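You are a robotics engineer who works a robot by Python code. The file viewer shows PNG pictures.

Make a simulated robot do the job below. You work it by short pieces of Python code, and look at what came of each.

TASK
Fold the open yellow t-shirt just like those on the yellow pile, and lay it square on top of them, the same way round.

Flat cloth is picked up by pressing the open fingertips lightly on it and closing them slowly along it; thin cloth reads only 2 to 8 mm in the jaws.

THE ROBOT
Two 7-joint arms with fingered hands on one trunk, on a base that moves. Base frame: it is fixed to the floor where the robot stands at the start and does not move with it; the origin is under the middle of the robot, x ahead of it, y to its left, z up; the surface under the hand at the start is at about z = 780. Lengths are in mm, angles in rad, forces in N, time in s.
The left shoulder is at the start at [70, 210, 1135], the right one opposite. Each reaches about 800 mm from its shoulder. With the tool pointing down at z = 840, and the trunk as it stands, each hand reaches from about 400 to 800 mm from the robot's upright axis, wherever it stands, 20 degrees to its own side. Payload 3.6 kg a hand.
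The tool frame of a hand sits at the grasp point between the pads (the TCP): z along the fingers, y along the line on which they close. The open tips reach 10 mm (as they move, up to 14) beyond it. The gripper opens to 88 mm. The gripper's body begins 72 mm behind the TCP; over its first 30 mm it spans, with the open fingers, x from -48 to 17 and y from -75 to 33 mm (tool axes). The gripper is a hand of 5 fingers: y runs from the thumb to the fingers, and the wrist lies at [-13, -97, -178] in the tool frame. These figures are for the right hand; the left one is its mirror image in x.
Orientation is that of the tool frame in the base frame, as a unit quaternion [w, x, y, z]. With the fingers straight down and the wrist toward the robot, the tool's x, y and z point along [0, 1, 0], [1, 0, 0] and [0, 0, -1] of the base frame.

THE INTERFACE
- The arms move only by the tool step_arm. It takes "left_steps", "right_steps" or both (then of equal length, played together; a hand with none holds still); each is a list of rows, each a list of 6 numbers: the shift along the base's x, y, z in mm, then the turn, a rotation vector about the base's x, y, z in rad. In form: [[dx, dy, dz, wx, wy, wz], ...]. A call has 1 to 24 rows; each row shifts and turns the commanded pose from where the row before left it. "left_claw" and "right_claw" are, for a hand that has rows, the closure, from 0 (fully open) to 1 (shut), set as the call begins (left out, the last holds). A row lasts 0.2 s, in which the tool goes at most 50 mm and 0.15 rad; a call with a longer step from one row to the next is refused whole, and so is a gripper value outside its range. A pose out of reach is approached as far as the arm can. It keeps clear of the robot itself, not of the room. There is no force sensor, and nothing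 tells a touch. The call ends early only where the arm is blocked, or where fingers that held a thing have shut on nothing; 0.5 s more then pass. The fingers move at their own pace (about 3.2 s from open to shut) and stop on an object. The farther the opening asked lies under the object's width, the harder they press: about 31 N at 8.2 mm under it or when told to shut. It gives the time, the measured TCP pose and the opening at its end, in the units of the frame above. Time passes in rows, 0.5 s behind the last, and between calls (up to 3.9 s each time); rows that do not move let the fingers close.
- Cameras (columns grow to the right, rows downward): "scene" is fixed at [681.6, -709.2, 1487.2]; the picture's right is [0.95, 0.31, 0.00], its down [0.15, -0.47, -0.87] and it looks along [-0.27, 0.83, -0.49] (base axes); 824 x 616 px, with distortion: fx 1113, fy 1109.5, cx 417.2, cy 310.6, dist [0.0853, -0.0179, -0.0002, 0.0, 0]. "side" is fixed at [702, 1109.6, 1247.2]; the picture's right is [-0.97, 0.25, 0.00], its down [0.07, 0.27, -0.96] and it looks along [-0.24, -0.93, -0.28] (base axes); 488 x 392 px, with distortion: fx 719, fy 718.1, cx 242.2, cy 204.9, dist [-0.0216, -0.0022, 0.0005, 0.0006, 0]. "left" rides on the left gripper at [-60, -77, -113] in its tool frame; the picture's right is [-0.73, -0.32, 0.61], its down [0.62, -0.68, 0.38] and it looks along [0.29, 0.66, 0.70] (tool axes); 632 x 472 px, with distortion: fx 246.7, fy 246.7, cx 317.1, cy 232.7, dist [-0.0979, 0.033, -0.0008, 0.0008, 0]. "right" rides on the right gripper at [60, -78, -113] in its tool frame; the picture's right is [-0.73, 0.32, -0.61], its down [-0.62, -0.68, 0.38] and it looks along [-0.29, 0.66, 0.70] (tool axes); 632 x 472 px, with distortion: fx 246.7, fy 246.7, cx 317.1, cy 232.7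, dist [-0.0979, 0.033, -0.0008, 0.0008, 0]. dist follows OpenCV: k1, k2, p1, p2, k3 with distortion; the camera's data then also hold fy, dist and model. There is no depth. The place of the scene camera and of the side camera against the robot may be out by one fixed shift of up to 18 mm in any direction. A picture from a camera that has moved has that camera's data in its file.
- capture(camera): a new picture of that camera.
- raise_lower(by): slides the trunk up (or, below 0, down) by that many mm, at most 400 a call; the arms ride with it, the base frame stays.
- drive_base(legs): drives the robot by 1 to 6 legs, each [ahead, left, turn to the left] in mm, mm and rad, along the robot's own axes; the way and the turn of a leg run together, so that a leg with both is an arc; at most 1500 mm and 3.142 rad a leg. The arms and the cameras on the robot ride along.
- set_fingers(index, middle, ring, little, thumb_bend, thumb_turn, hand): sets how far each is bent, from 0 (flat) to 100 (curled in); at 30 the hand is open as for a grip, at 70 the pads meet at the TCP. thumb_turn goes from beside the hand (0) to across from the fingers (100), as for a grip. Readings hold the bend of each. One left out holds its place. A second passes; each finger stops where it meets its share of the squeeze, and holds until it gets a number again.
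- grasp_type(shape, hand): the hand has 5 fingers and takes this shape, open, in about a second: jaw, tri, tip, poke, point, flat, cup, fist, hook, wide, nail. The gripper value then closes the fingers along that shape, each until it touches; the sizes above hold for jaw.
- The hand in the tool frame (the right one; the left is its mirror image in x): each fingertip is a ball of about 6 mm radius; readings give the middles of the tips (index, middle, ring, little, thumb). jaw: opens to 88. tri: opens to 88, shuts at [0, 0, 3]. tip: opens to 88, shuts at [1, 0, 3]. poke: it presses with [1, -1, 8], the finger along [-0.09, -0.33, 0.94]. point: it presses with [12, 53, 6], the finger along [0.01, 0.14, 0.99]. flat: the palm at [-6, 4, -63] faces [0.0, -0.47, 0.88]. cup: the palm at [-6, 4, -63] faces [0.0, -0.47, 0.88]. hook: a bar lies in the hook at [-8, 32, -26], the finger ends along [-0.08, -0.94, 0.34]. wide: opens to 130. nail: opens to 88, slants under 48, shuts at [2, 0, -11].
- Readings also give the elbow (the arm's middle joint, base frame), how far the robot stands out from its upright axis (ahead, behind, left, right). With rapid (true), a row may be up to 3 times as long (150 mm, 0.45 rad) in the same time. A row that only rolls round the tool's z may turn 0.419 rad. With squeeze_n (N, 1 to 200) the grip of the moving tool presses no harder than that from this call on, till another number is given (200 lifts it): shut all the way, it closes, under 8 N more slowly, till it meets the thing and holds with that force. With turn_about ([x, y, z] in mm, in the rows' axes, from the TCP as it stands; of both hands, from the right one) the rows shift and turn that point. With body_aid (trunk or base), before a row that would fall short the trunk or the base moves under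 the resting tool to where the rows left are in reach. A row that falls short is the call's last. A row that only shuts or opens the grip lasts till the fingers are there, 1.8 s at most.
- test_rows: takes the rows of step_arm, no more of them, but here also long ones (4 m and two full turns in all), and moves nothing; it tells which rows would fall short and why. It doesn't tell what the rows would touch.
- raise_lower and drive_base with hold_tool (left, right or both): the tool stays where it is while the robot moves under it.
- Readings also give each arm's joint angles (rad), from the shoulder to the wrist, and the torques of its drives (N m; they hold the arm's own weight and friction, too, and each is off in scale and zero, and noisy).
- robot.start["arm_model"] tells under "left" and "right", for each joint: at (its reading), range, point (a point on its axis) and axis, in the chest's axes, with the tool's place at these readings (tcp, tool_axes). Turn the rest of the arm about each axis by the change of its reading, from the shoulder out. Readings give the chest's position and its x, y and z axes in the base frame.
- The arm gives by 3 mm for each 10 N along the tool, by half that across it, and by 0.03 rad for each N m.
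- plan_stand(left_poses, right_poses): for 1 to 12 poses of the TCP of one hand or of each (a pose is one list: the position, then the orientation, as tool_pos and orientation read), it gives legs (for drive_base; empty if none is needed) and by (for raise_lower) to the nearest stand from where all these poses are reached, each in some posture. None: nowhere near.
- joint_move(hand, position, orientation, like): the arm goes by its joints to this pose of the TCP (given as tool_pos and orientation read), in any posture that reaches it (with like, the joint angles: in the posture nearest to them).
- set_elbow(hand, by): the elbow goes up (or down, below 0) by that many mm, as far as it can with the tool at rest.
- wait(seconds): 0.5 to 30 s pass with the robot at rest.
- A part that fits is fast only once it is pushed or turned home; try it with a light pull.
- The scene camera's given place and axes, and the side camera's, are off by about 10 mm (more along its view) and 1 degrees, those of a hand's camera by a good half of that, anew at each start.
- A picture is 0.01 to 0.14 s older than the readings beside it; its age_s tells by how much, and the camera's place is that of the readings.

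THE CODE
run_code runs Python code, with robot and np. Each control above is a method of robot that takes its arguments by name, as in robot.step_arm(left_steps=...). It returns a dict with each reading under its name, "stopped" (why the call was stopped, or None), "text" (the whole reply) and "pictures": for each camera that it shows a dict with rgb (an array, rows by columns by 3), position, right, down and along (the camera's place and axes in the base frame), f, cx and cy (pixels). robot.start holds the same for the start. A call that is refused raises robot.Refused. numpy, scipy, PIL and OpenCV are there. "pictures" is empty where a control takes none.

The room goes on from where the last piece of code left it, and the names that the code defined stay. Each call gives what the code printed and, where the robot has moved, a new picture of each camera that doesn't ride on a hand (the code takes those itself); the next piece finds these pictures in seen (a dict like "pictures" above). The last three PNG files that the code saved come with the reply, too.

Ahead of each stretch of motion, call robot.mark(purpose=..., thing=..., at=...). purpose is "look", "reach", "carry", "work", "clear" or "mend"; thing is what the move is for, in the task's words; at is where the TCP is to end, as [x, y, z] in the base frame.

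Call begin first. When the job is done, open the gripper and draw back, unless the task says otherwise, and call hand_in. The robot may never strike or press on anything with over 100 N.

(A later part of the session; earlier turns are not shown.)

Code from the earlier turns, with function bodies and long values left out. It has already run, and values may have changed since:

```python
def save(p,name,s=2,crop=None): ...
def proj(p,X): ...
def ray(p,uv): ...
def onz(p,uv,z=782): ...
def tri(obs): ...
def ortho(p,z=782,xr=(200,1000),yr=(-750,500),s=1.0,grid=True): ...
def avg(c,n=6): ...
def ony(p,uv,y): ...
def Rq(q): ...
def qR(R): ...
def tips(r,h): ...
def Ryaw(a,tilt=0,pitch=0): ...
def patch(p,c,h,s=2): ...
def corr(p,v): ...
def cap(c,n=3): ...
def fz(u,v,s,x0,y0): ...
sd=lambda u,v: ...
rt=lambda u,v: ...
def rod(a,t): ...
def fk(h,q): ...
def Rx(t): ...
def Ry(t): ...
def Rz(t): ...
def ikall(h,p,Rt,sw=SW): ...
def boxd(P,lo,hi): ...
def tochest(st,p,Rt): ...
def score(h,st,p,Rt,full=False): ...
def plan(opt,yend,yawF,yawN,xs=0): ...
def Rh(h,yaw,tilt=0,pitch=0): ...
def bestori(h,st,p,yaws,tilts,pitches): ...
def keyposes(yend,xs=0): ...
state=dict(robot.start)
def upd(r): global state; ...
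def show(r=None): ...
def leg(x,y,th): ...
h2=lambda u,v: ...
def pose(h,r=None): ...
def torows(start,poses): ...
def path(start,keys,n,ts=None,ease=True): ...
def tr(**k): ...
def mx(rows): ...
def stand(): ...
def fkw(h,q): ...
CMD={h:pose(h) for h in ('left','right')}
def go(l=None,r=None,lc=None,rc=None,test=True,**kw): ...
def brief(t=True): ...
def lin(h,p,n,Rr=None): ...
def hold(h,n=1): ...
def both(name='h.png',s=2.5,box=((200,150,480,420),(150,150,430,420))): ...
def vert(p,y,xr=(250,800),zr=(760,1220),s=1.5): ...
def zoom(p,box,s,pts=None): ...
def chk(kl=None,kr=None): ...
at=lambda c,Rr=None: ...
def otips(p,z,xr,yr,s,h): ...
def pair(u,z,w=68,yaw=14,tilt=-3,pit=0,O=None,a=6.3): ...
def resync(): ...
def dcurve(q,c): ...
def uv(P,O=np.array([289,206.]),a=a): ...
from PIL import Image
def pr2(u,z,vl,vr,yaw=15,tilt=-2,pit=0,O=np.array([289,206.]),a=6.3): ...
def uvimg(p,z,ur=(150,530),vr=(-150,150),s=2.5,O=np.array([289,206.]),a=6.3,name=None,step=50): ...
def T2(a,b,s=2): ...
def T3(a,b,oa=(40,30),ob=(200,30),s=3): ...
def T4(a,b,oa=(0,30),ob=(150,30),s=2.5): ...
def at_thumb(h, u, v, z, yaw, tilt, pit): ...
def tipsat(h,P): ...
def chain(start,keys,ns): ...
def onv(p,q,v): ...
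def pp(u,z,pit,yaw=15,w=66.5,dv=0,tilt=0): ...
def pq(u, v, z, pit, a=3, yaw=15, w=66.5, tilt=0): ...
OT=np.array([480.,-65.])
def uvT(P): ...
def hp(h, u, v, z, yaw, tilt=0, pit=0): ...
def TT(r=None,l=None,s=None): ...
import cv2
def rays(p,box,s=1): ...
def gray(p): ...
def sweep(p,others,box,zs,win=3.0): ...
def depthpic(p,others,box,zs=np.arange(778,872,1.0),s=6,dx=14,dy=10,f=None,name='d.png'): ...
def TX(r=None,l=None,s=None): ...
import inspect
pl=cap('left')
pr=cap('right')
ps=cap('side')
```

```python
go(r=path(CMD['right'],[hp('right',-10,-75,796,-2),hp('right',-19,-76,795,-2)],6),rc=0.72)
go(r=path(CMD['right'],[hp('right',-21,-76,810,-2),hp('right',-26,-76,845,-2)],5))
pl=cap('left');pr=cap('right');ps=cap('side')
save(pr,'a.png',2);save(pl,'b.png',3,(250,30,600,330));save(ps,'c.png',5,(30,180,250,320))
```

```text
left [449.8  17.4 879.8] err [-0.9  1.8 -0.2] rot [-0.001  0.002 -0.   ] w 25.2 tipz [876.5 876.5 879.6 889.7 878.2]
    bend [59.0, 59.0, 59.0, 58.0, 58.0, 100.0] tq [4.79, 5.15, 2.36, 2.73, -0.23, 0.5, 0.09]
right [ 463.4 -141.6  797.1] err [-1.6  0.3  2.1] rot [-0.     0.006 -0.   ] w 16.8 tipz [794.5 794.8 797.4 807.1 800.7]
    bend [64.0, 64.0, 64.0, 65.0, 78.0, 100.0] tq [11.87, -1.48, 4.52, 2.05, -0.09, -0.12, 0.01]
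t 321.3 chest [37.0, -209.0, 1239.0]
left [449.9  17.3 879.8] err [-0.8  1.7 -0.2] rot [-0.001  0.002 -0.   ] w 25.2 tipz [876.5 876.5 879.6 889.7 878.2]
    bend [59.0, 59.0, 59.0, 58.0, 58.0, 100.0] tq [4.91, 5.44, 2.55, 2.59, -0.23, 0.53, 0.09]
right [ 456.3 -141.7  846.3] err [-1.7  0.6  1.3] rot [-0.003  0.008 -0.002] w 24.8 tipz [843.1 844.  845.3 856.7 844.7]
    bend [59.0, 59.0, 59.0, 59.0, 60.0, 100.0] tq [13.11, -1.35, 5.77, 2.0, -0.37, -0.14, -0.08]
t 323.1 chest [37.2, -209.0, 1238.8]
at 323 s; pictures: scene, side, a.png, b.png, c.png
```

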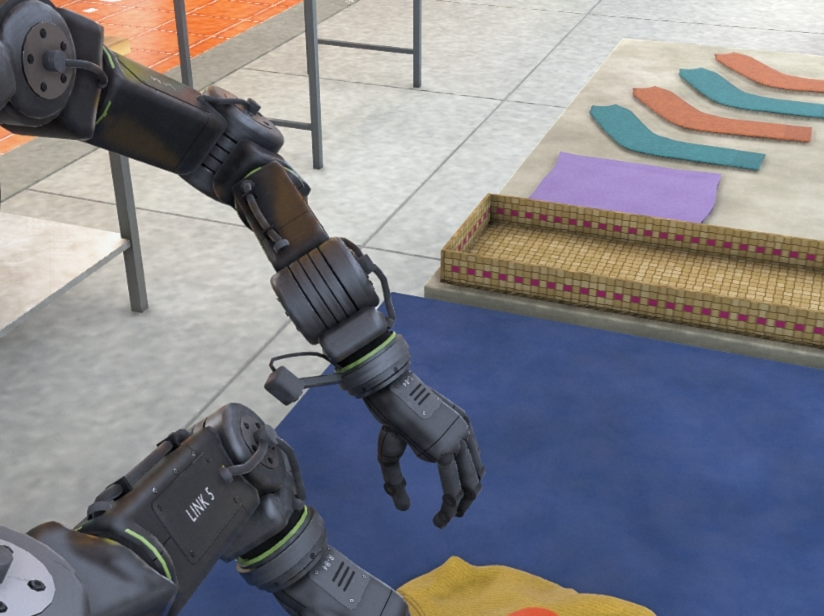

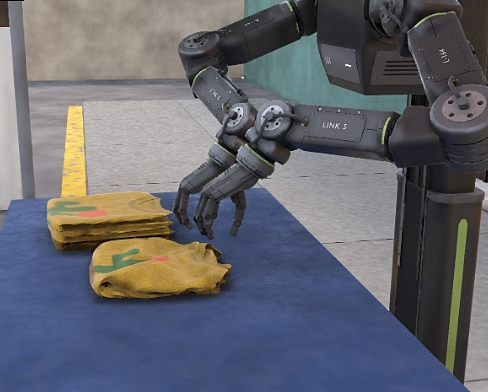

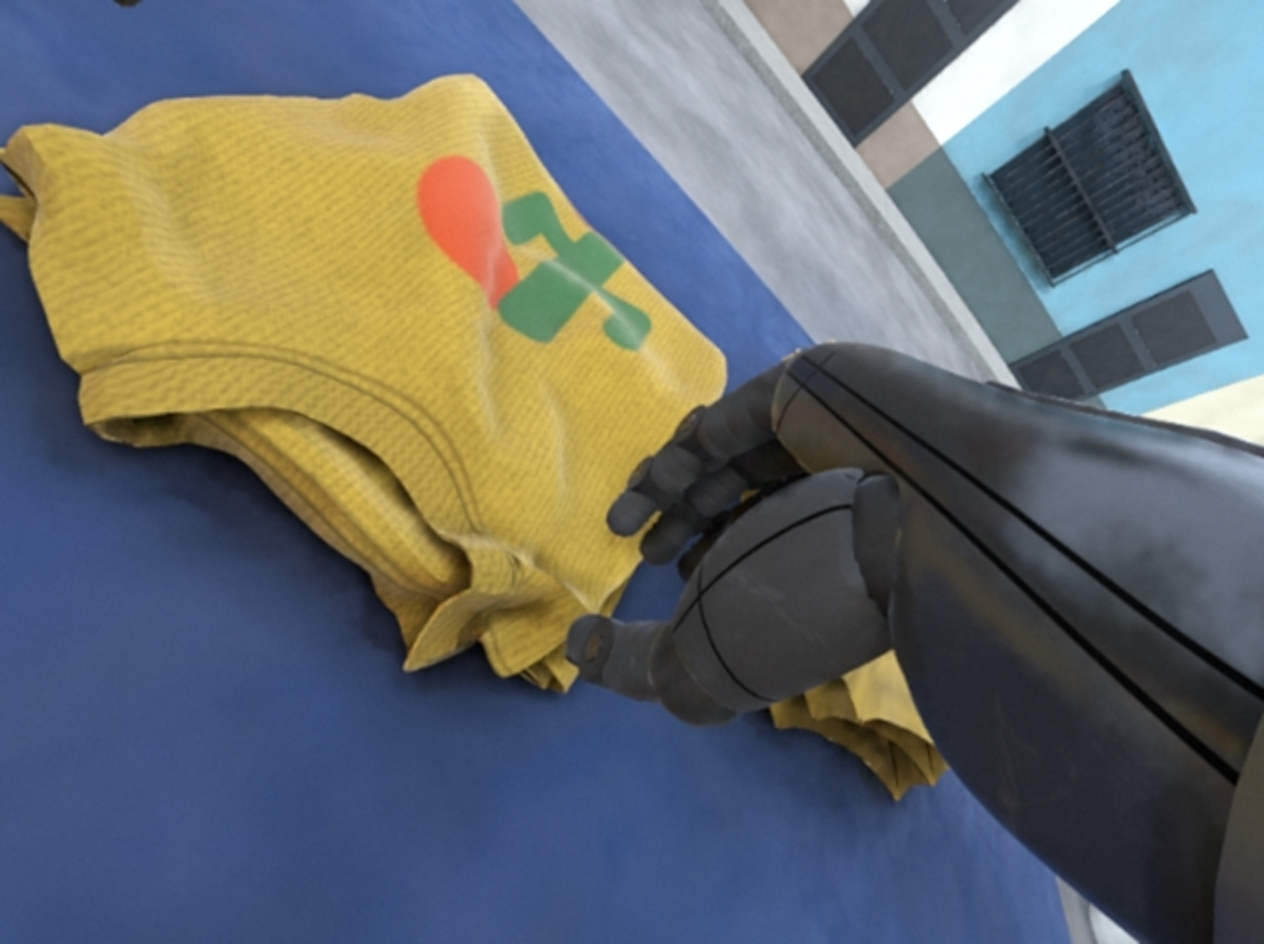

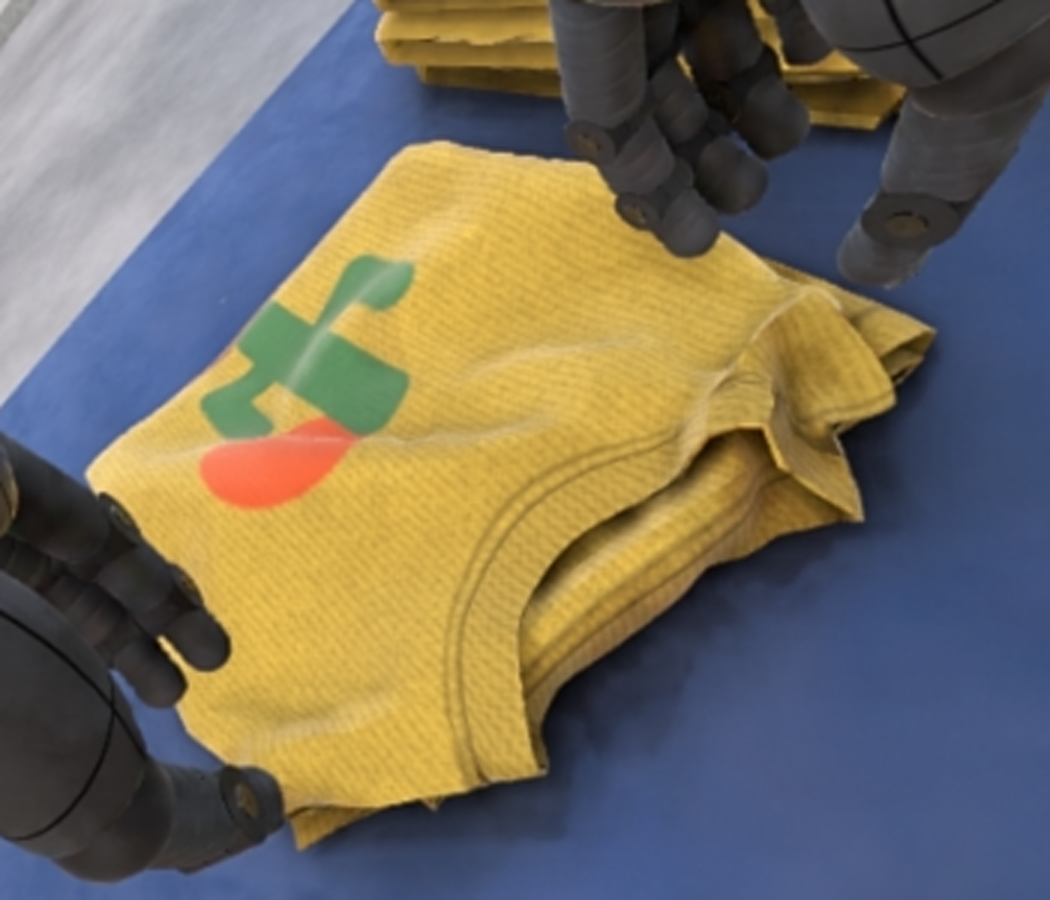

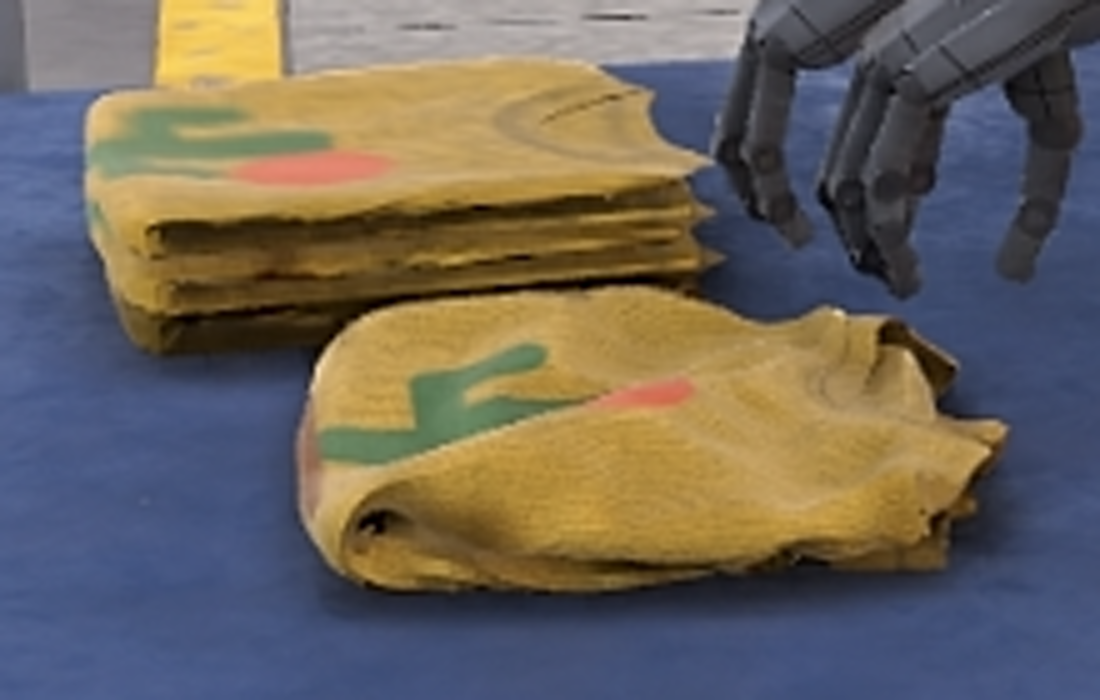

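```python
Z,Q,P=depthpic(pl,[pr],(430,90,590,240),s=7,dx=11,dy=8,name='a.png')
Z,Q,P=depthpic(pl,[pr],(300,200,470,330),s=7,dx=11,dy=8,name='b.png')
Image.fromarray(np.hstack([uvimg(pl,797,(-90,230),(-150,150),2.2,OT,3,step=25),uvimg(pr,797,(-90,230),(-150,150),2.2,OT,3,step=25)])).save('c.png')
```

```text
at 323 s; pictures: a.png, b.png, c.png
```

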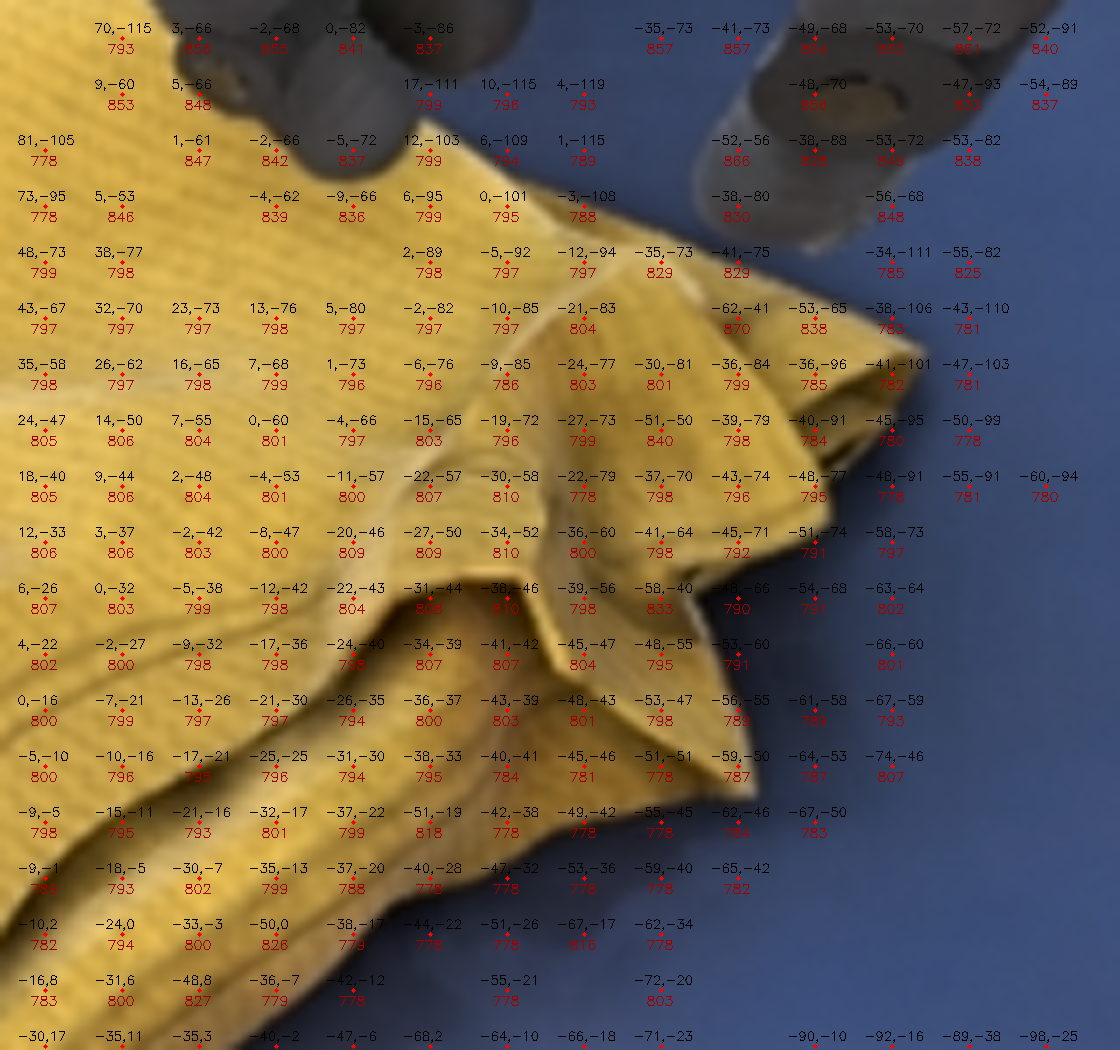

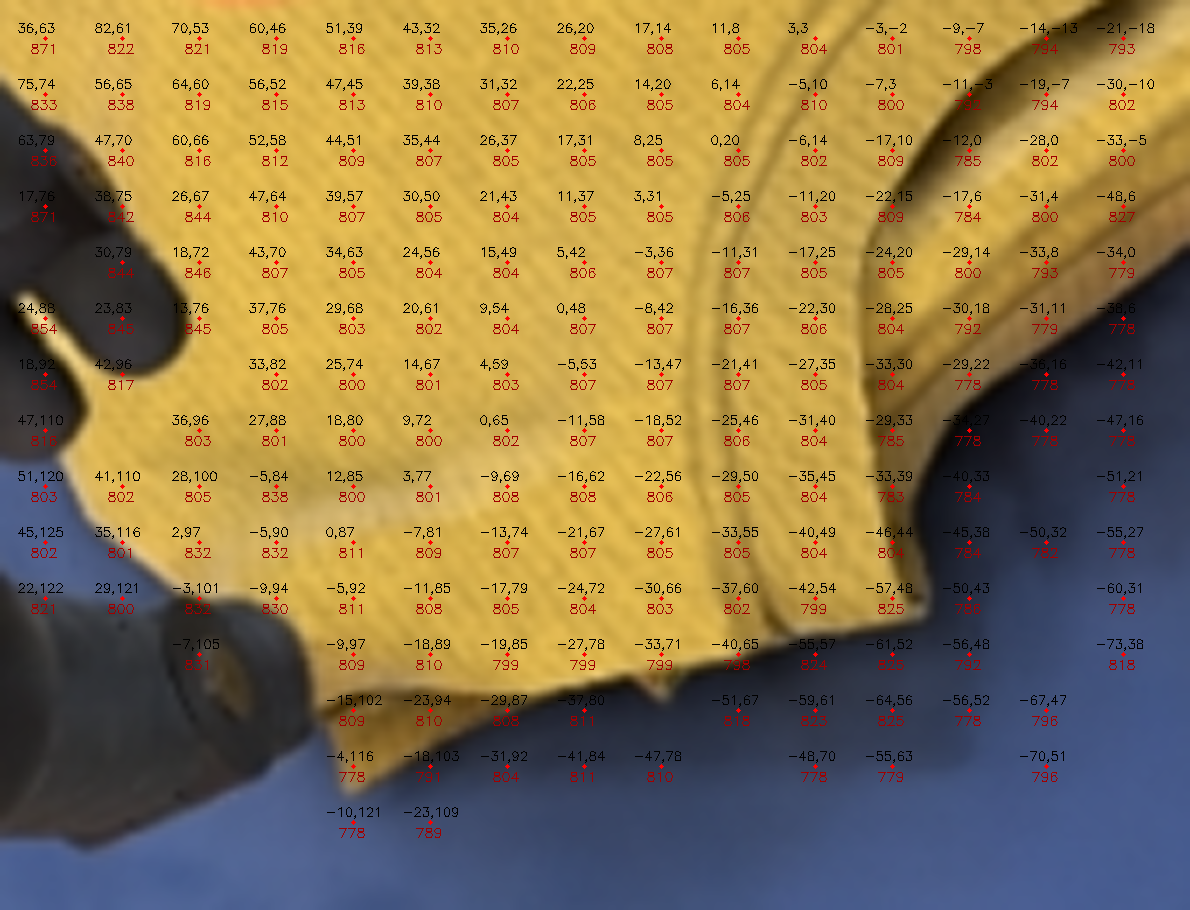

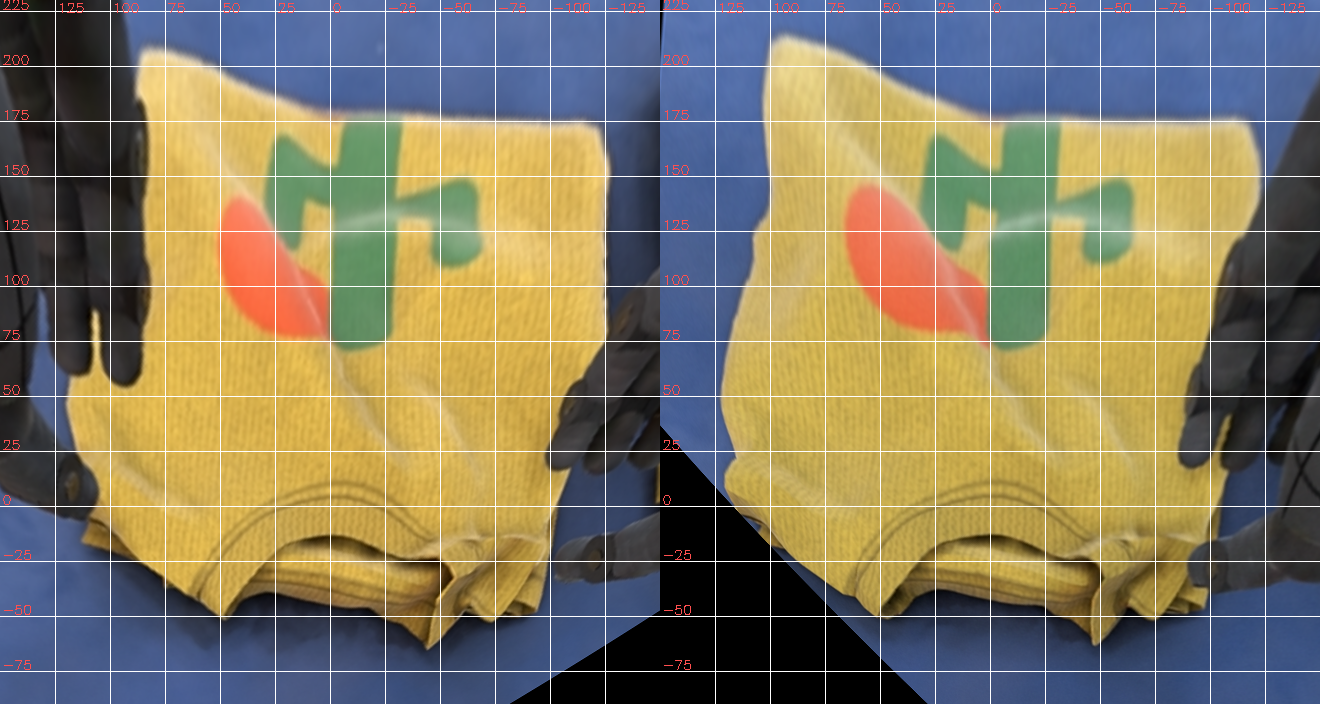

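```python
L0=hp('left',-8,87,818,19,0,9); R0=hp('right',-32,-75,818,5,0,9)
robot.mark(purpose='reach',thing='near edge of the folded yellow t-shirt',at=np.round(L0[0]).tolist())
go(l=path(CMD['left'],[L0],7),r=path(CMD['right'],[hp('right',-30,-75,836,2,0,5),R0],7),lc=0.5,rc=0.5)
def tp(h): return [(round(uvT(t)[0],1),round(uvT(t)[1],1),round(t[2],1)) for t in tips(state,h)]
def ptips():
    for h in ['left','right']: print(h,[tuple(float(x) for x in t) for t in tp(h)])
ptips()
print(np.round(state['left_fingertips'],1).tolist(),np.round(state['right_fingertips'],1).tolist())
pl=cap('left');pr=cap('right');ps=cap('side')
save(pr,'a.png',2);save(pl,'b.png',2)
```

```text
left [465.7  23.4 817.6] err [-1.8  1.9 -0.4] rot [ 0.002 -0.    -0.002] w 43.0 tipz [818.4 819.2 821.6 832.1 810.3]
    bend [50.0, 50.0, 50.0, 50.0, 52.0, 100.0] tq [3.76, 5.06, 2.39, 2.69, -0.22, 0.64, 0.12]
right [ 450.6 -141.2  819.4] err [-1.4  0.4  1.4] rot [ 0.     0.007 -0.002] w 42.5 tipz [820.8 820.5 824.2 834.1 813.7]
    bend [51.0, 50.0, 50.0, 51.0, 52.0, 100.0] tq [11.25, -1.82, 5.45, 2.36, -0.49, -0.32, 0.08]
t 325.0 chest [37.1, -209.0, 1239.0]
left [(15.2, 75.3, 818.4), (19.7, 89.0, 819.2), (23.9, 101.9, 821.6), (28.8, 113.9, 832.1), (-36.7, 98.7, 810.3)]
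right [(-7.4, -67.1, 820.8), (-4.4, -82.3, 820.5), (-2.3, -94.8, 824.2), (-3.6, -108.3, 834.1), (-61.0, -76.8, 813.7)]
[[-4.8, 27.7, 3.6], [9.6, 27.6, 2.8], [23.2, 27.8, 0.4], [36.1, 30.1, -9.8], [0.3, -29.5, 2.7]] [[5.2, 26.4, 2.6], [-10.2, 28.0, 3.1], [-22.8, 29.6, -0.4], [-36.1, 28.7, -10.6], [0.1, -28.3, 1.5]]
at 325 s; pictures: scene, side, a.png, b.png
```

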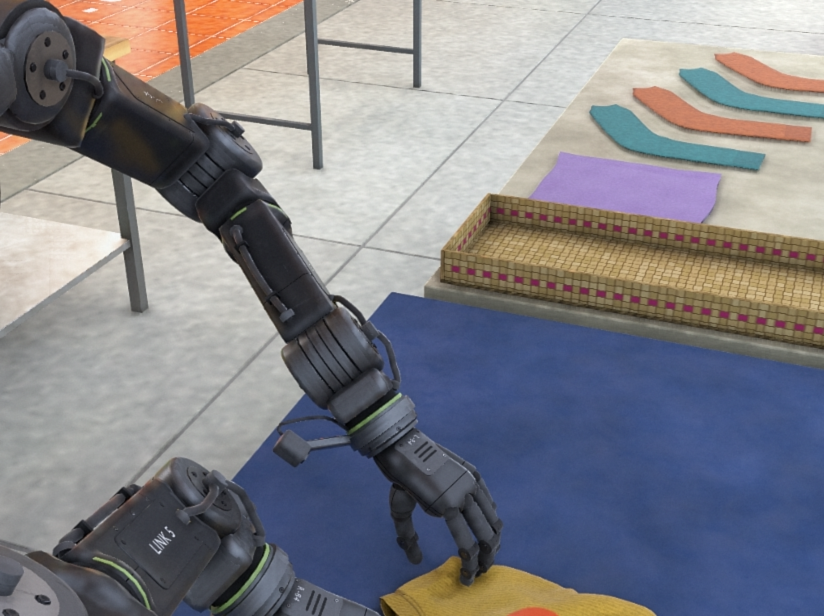

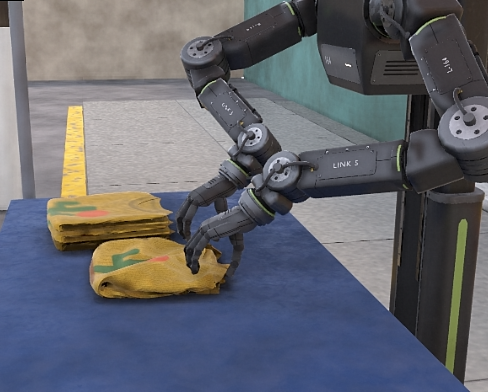

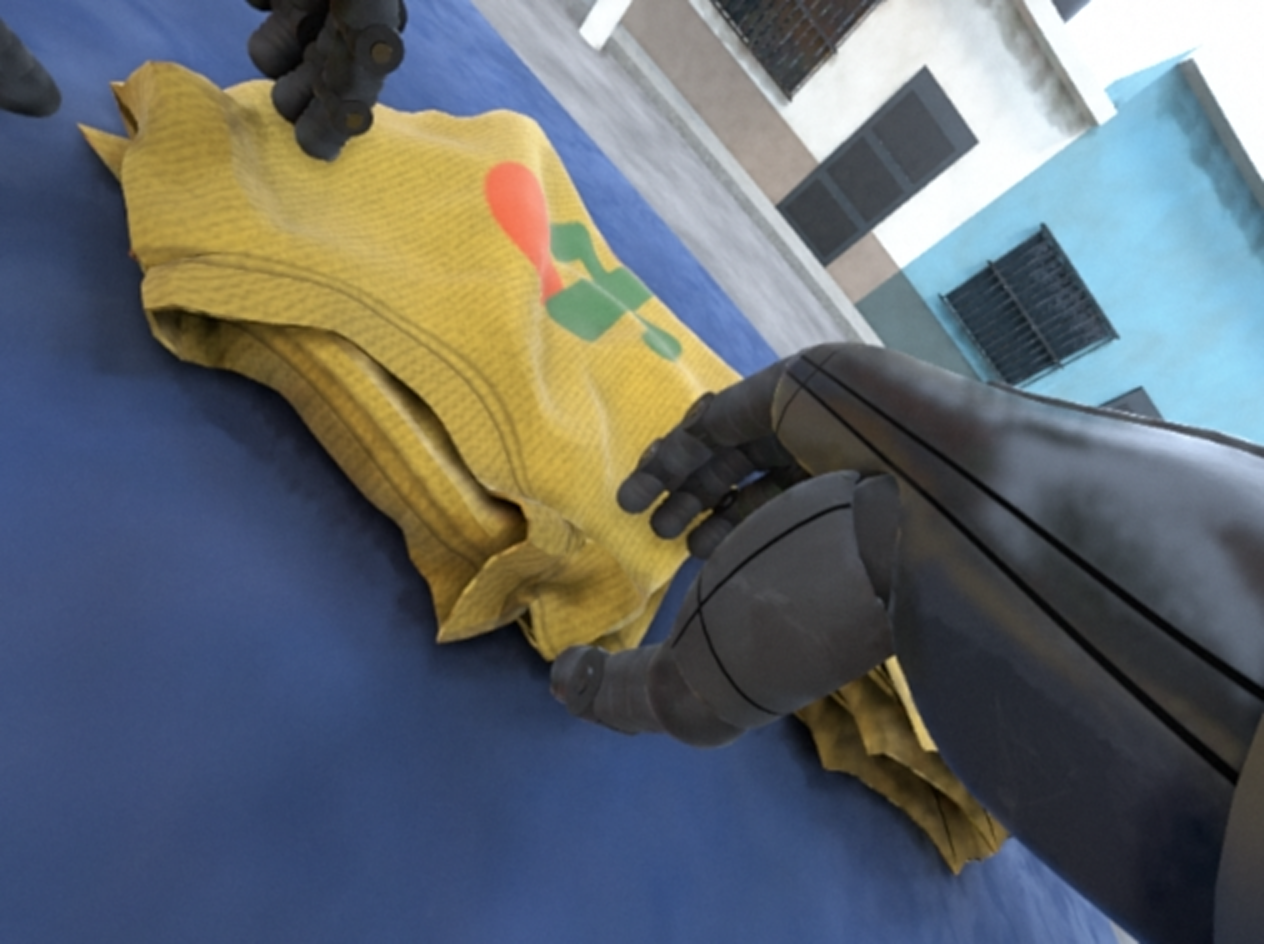

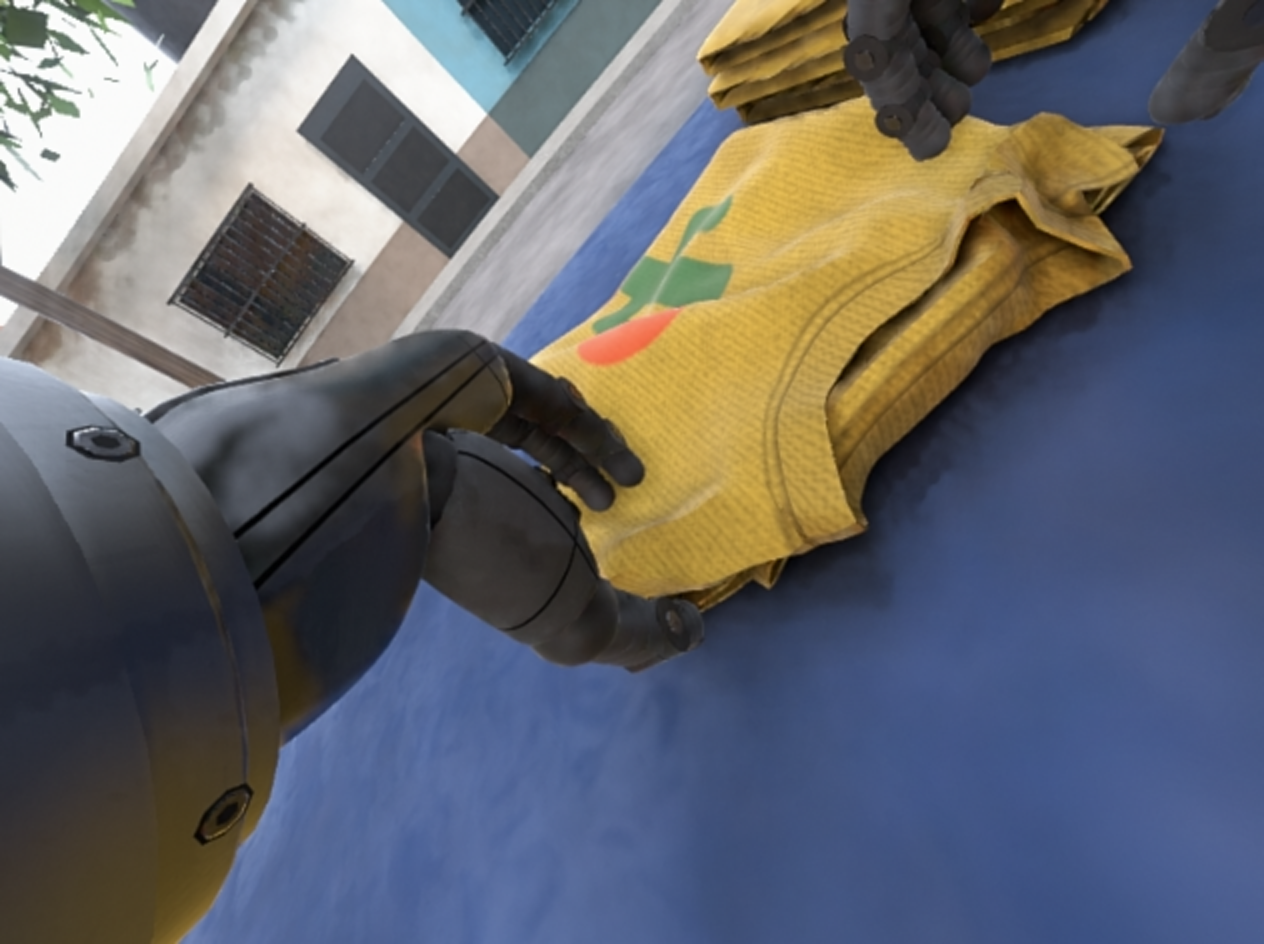

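```python
def XT(u,v,z):
    ar=np.radians(3); return np.r_[OT+u*np.array([np.cos(ar),np.sin(ar)])+v*np.array([-np.sin(ar),np.cos(ar)]),z]
def marks(p,pts,crop,s,name=None):
    im=cv2.resize(np.uint8(p['rgb'])[crop[1]:crop[3],crop[0]:crop[2]],None,fx=s,fy=s,interpolation=cv2.INTER_CUBIC).copy()
    im=np.uint8(255*(im/255.)**0.75)
    for q in pts:
        x,y=np.array(proj(p,np.array([XT(*q)])))[0]
        x=int((x+0.5-crop[0])*s);y=int((y+0.5-crop[1])*s)
        cv2.circle(im,(x,y),3,(255,0,0),-1);cv2.putText(im,'%d,%d'%q[:2],(x+3,y-3),0,0.42,(255,255,255),1)
    if name: Image.fromarray(im).save(name)
    return im
gl=[(u,v,781) for u in (-50,-40,-30,-20) for v in (60,80,100,120)]
gr=[(u,v,781) for u in (-70,-60,-50,-40) for v in (-50,-70,-90,-110)]
a=marks(pl,gl,(310,230,450,340),6);b=marks(pr,gl,(0,10,140,120),6)
Image.fromarray(np.vstack([a,b])).save('a.png')
a=marks(pl,gr,(480,30,620,150),6);b=marks(pr,gr,(200,240,340,360),6)
Image.fromarray(np.vstack([a,b])).save('b.png')
```

```text
at 325 s; pictures: a.png, b.png
```

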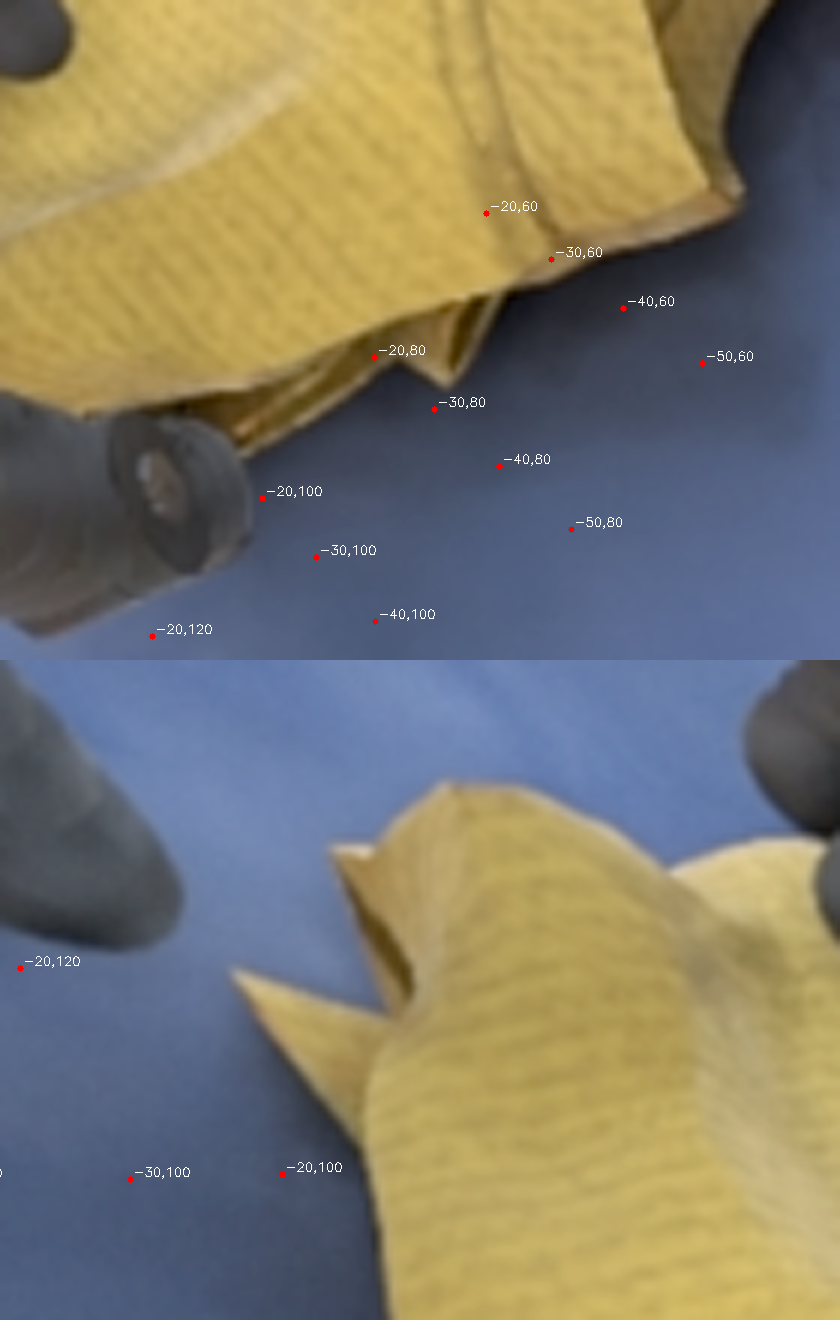

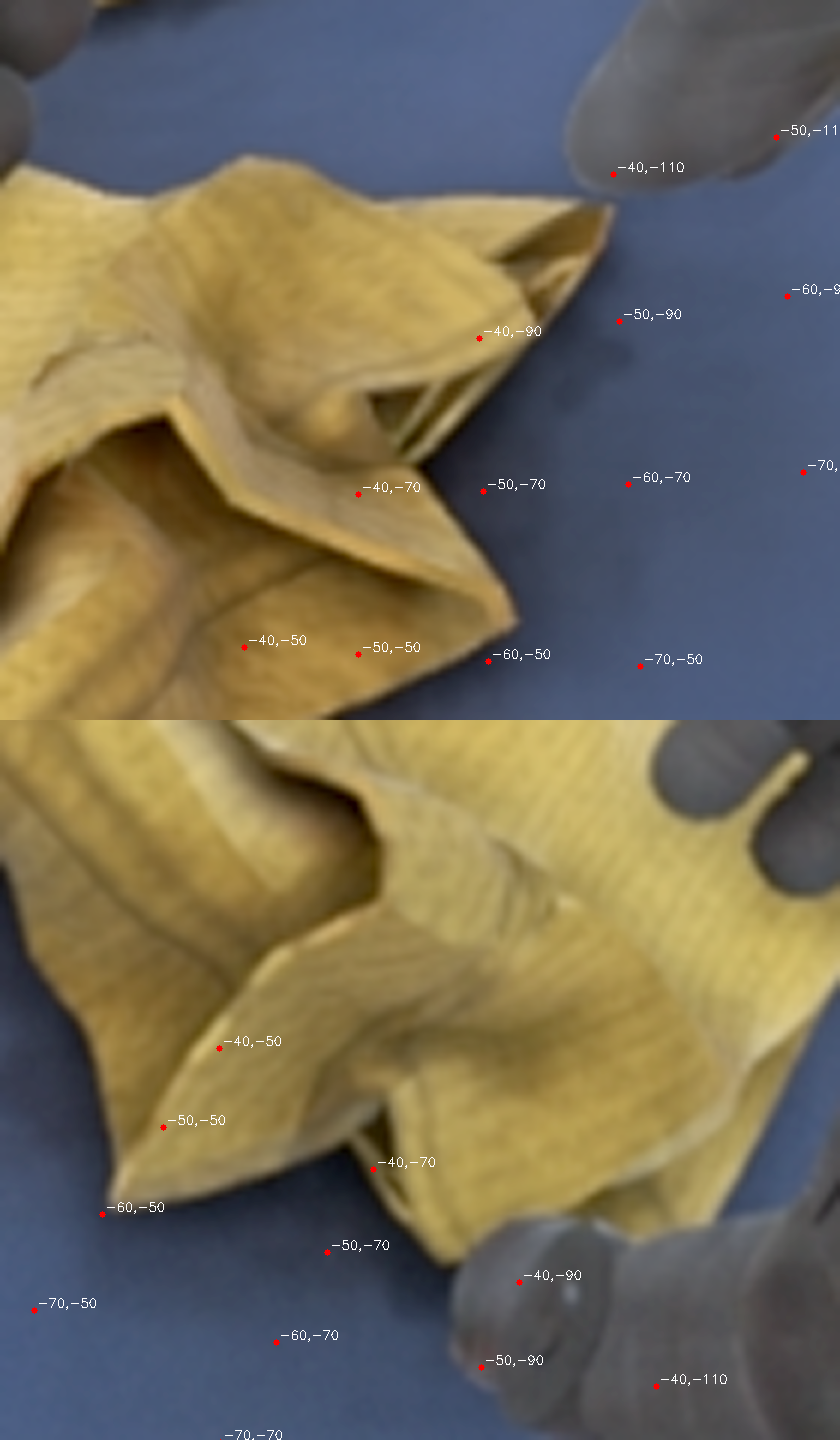

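```python
L1=hp('left',-6.5,82.5,793,19,0,9); R1=hp('right',-32,-75,790.5,5,0,10)
robot.mark(purpose='reach',thing='near edge of the folded yellow t-shirt',at=np.round(L1[0]).tolist())
go(l=path(CMD['left'],[hp('left',-7.5,83.5,806,19,0,9),L1],5),r=path(CMD['right'],[hp('right',-32,-75,804,5,0,10),R1],5))
ptips()
pl=cap('left');pr=cap('right')
a=marks(pl,[],(250,170,450,350),4);b=marks(pr,[],(0,0,200,180),4)
Image.fromarray(np.hstack([a,b])).save('a.png')
a=marks(pl,[],(430,0,630,180),4);b=marks(pr,[],(180,200,380,380),4)
Image.fromarray(np.hstack([a,b])).save('b.png')
```

```text
left [467.5  18.5 794.3] err [-1.7  1.5  1.3] rot [ 0.002 -0.    -0.002] w 43.2 tipz [795.1 795.9 798.3 808.8 787.8]
    bend [50.0, 50.0, 50.0, 50.0, 52.0, 100.0] tq [3.69, 4.59, 1.2, 2.49, 0.04, 0.42, 0.07]
right [ 449.9 -140.8  794.5] err [-2.1  0.8  4. ] rot [ 0.005  0.005 -0.   ] w 42.5 tipz [796.7 796.1 799.8 809.6 788.2]
    bend [50.0, 50.0, 50.0, 51.0, 52.0, 100.0] tq [8.82, -0.96, 3.42, 0.71, 0.22, 0.04, -0.17]
t 326.4 chest [35.8, -209.3, 1239.2]
left [(16.7, 70.4, 795.1), (21.2, 84.0, 795.9), (25.5, 96.9, 798.3), (30.4, 108.9, 808.8), (-34.4, 93.4, 787.8)]
right [(-7.0, -66.3, 796.7), (-5.1, -81.8, 796.1), (-3.0, -94.3, 799.8), (-4.5, -107.9, 809.6), (-61.6, -76.4, 788.2)]
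at 327 s; pictures: scene, side, a.png, b.png
```

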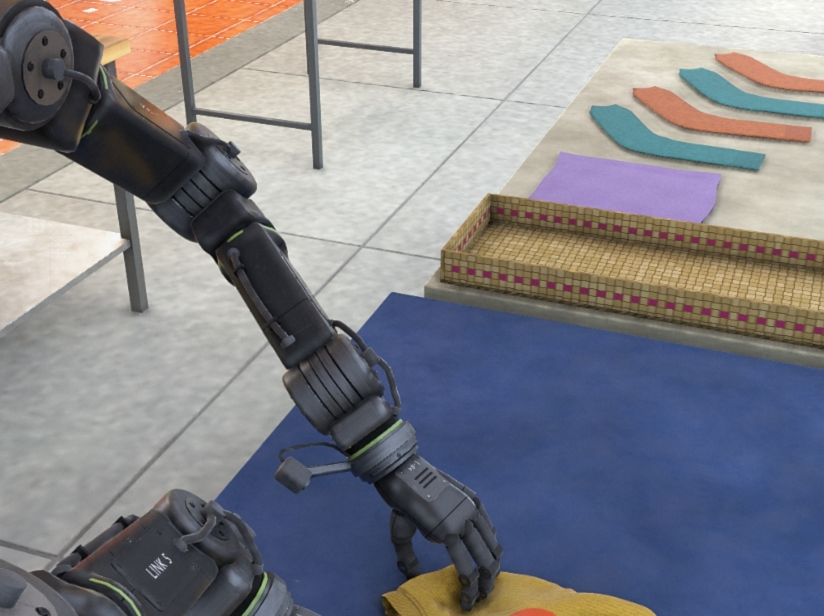

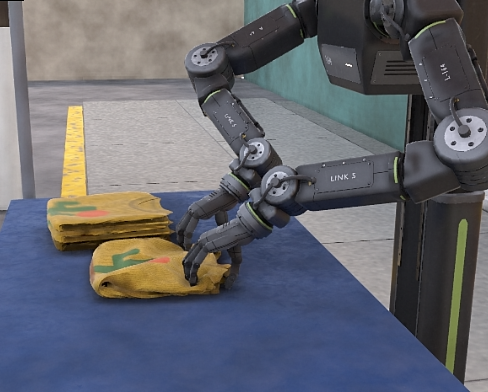

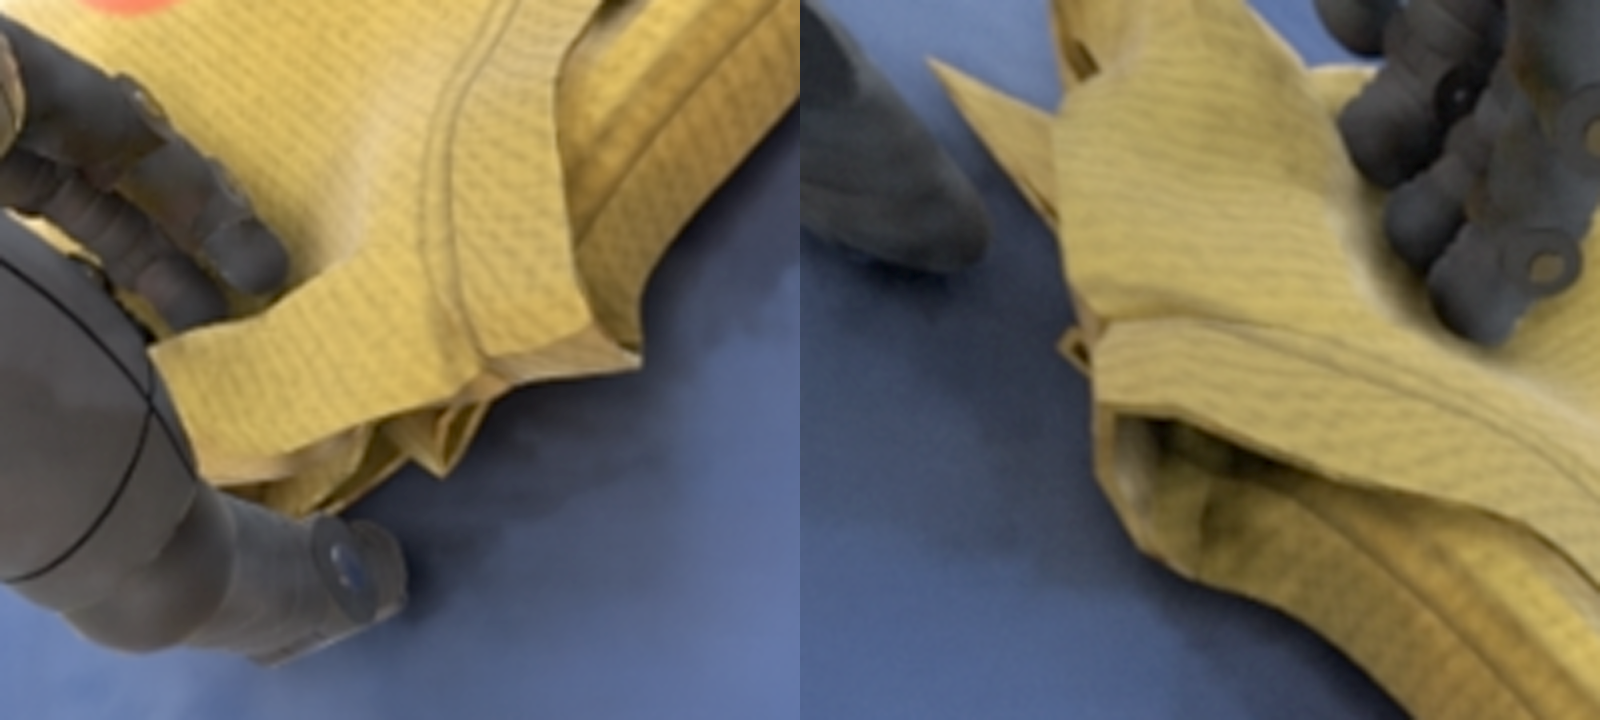

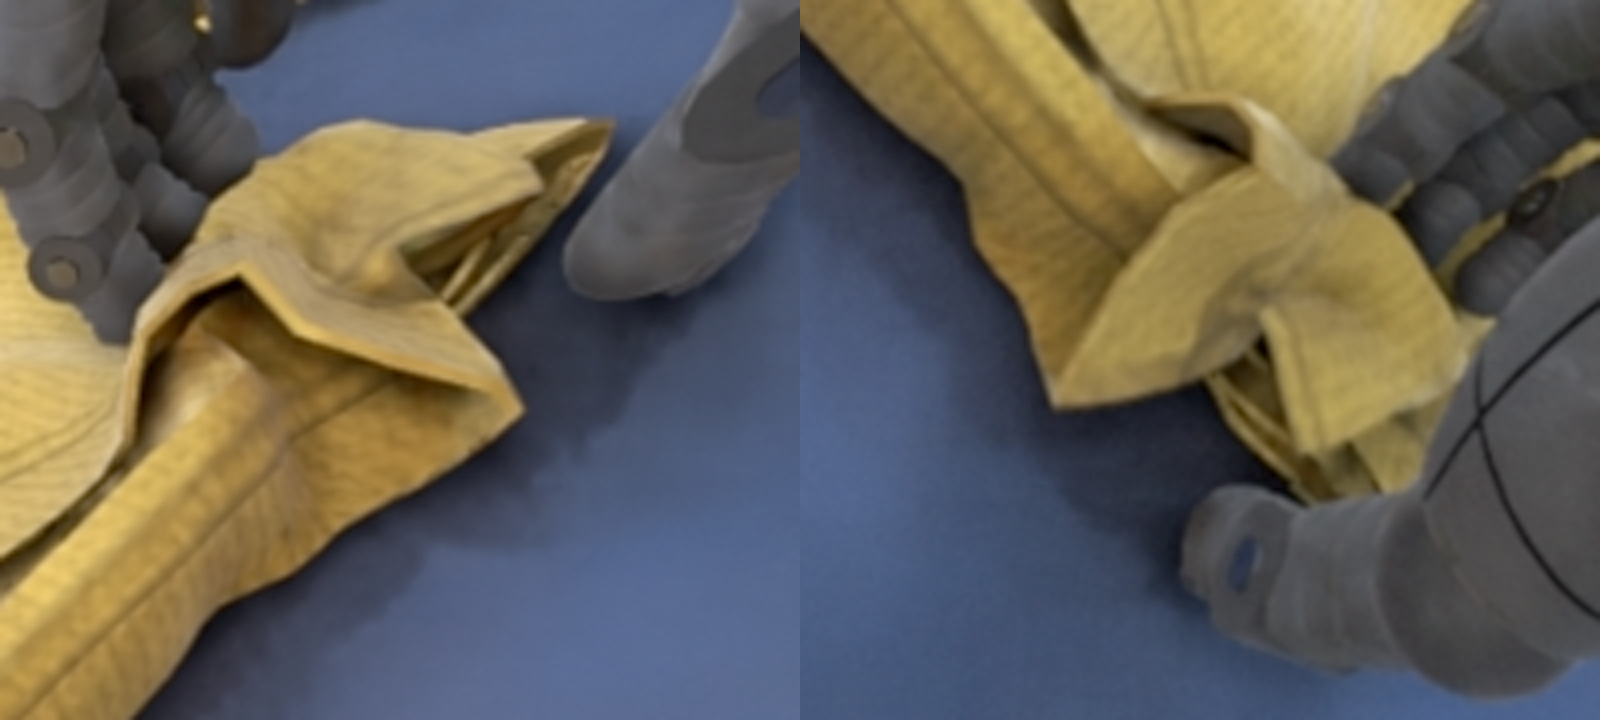

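```python
def seq(h,u0,v0,z0,z1,yaw,p0,p1,shift,n=7):
    ang=np.radians(-yaw if h=='left' else yaw); out=[]
    for k in range(1,n+1):
        s=shift*k/n
        out.append(hp(h,u0+s*np.cos(ang),v0+s*np.sin(ang),z0+(z1-z0)*k/n,yaw,0,p0+(p1-p0)*(k/n)**1.5))
    return out+[out[-1]]*3
Ls=seq('left',-6.5,82.5,792.5,792,19,9,15,15); Rs=seq('right',-32,-75,790.5,790.5,5,10,15,19)
robot.mark(purpose='reach',thing='near edge of the folded yellow t-shirt',at=np.round(Ls[-1][0]).tolist())
go(l=Ls,r=Rs,lc=1,rc=1)
ptips()
pl=cap('left');pr=cap('right')
a=marks(pl,[],(250,170,450,350),4);b=marks(pr,[],(0,0,200,180),4)
Image.fromarray(np.hstack([a,b])).save('a.png')
a=marks(pl,[],(430,0,630,180),4);b=marks(pr,[],(180,200,380,380),4)
Image.fromarray(np.hstack([a,b])).save('b.png')
```

```text
left [482.9  13.7 794.7] err [-0.7  0.8  2.7] rot [-0.002  0.     0.   ] w 0.0 tipz [791.9 790.5 794.7 805.8 789.1]
    bend [71.0, 72.0, 72.0, 72.0, 68.0, 100.0] tq [1.53, 5.18, 0.73, 1.5, 0.09, -0.41, 0.09]
right [ 469.8 -138.4  796. ] err [-1.   0.5  5.5] rot [-0.001  0.002  0.007] w 0.5 tipz [793.2 793.3 795.1 805.8 789.1]
    bend [71.0, 71.0, 72.0, 72.0, 63.0, 100.0] tq [6.4, -1.32, 1.45, 1.51, 0.95, 0.33, -0.09]
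t 329.9 chest [35.3, -210.3, 1239.1]
left [(6.4, 71.9, 791.9), (10.8, 87.0, 790.5), (13.9, 101.1, 794.7), (15.7, 113.9, 805.8), (-2.3, 80.8, 789.1)]
right [(-14.9, -67.2, 793.2), (-11.2, -80.6, 793.3), (-13.1, -96.8, 795.1), (-13.4, -107.4, 805.8), (-27.6, -74.4, 789.1)]
at 330 s; pictures: scene, side, a.png, b.png
```

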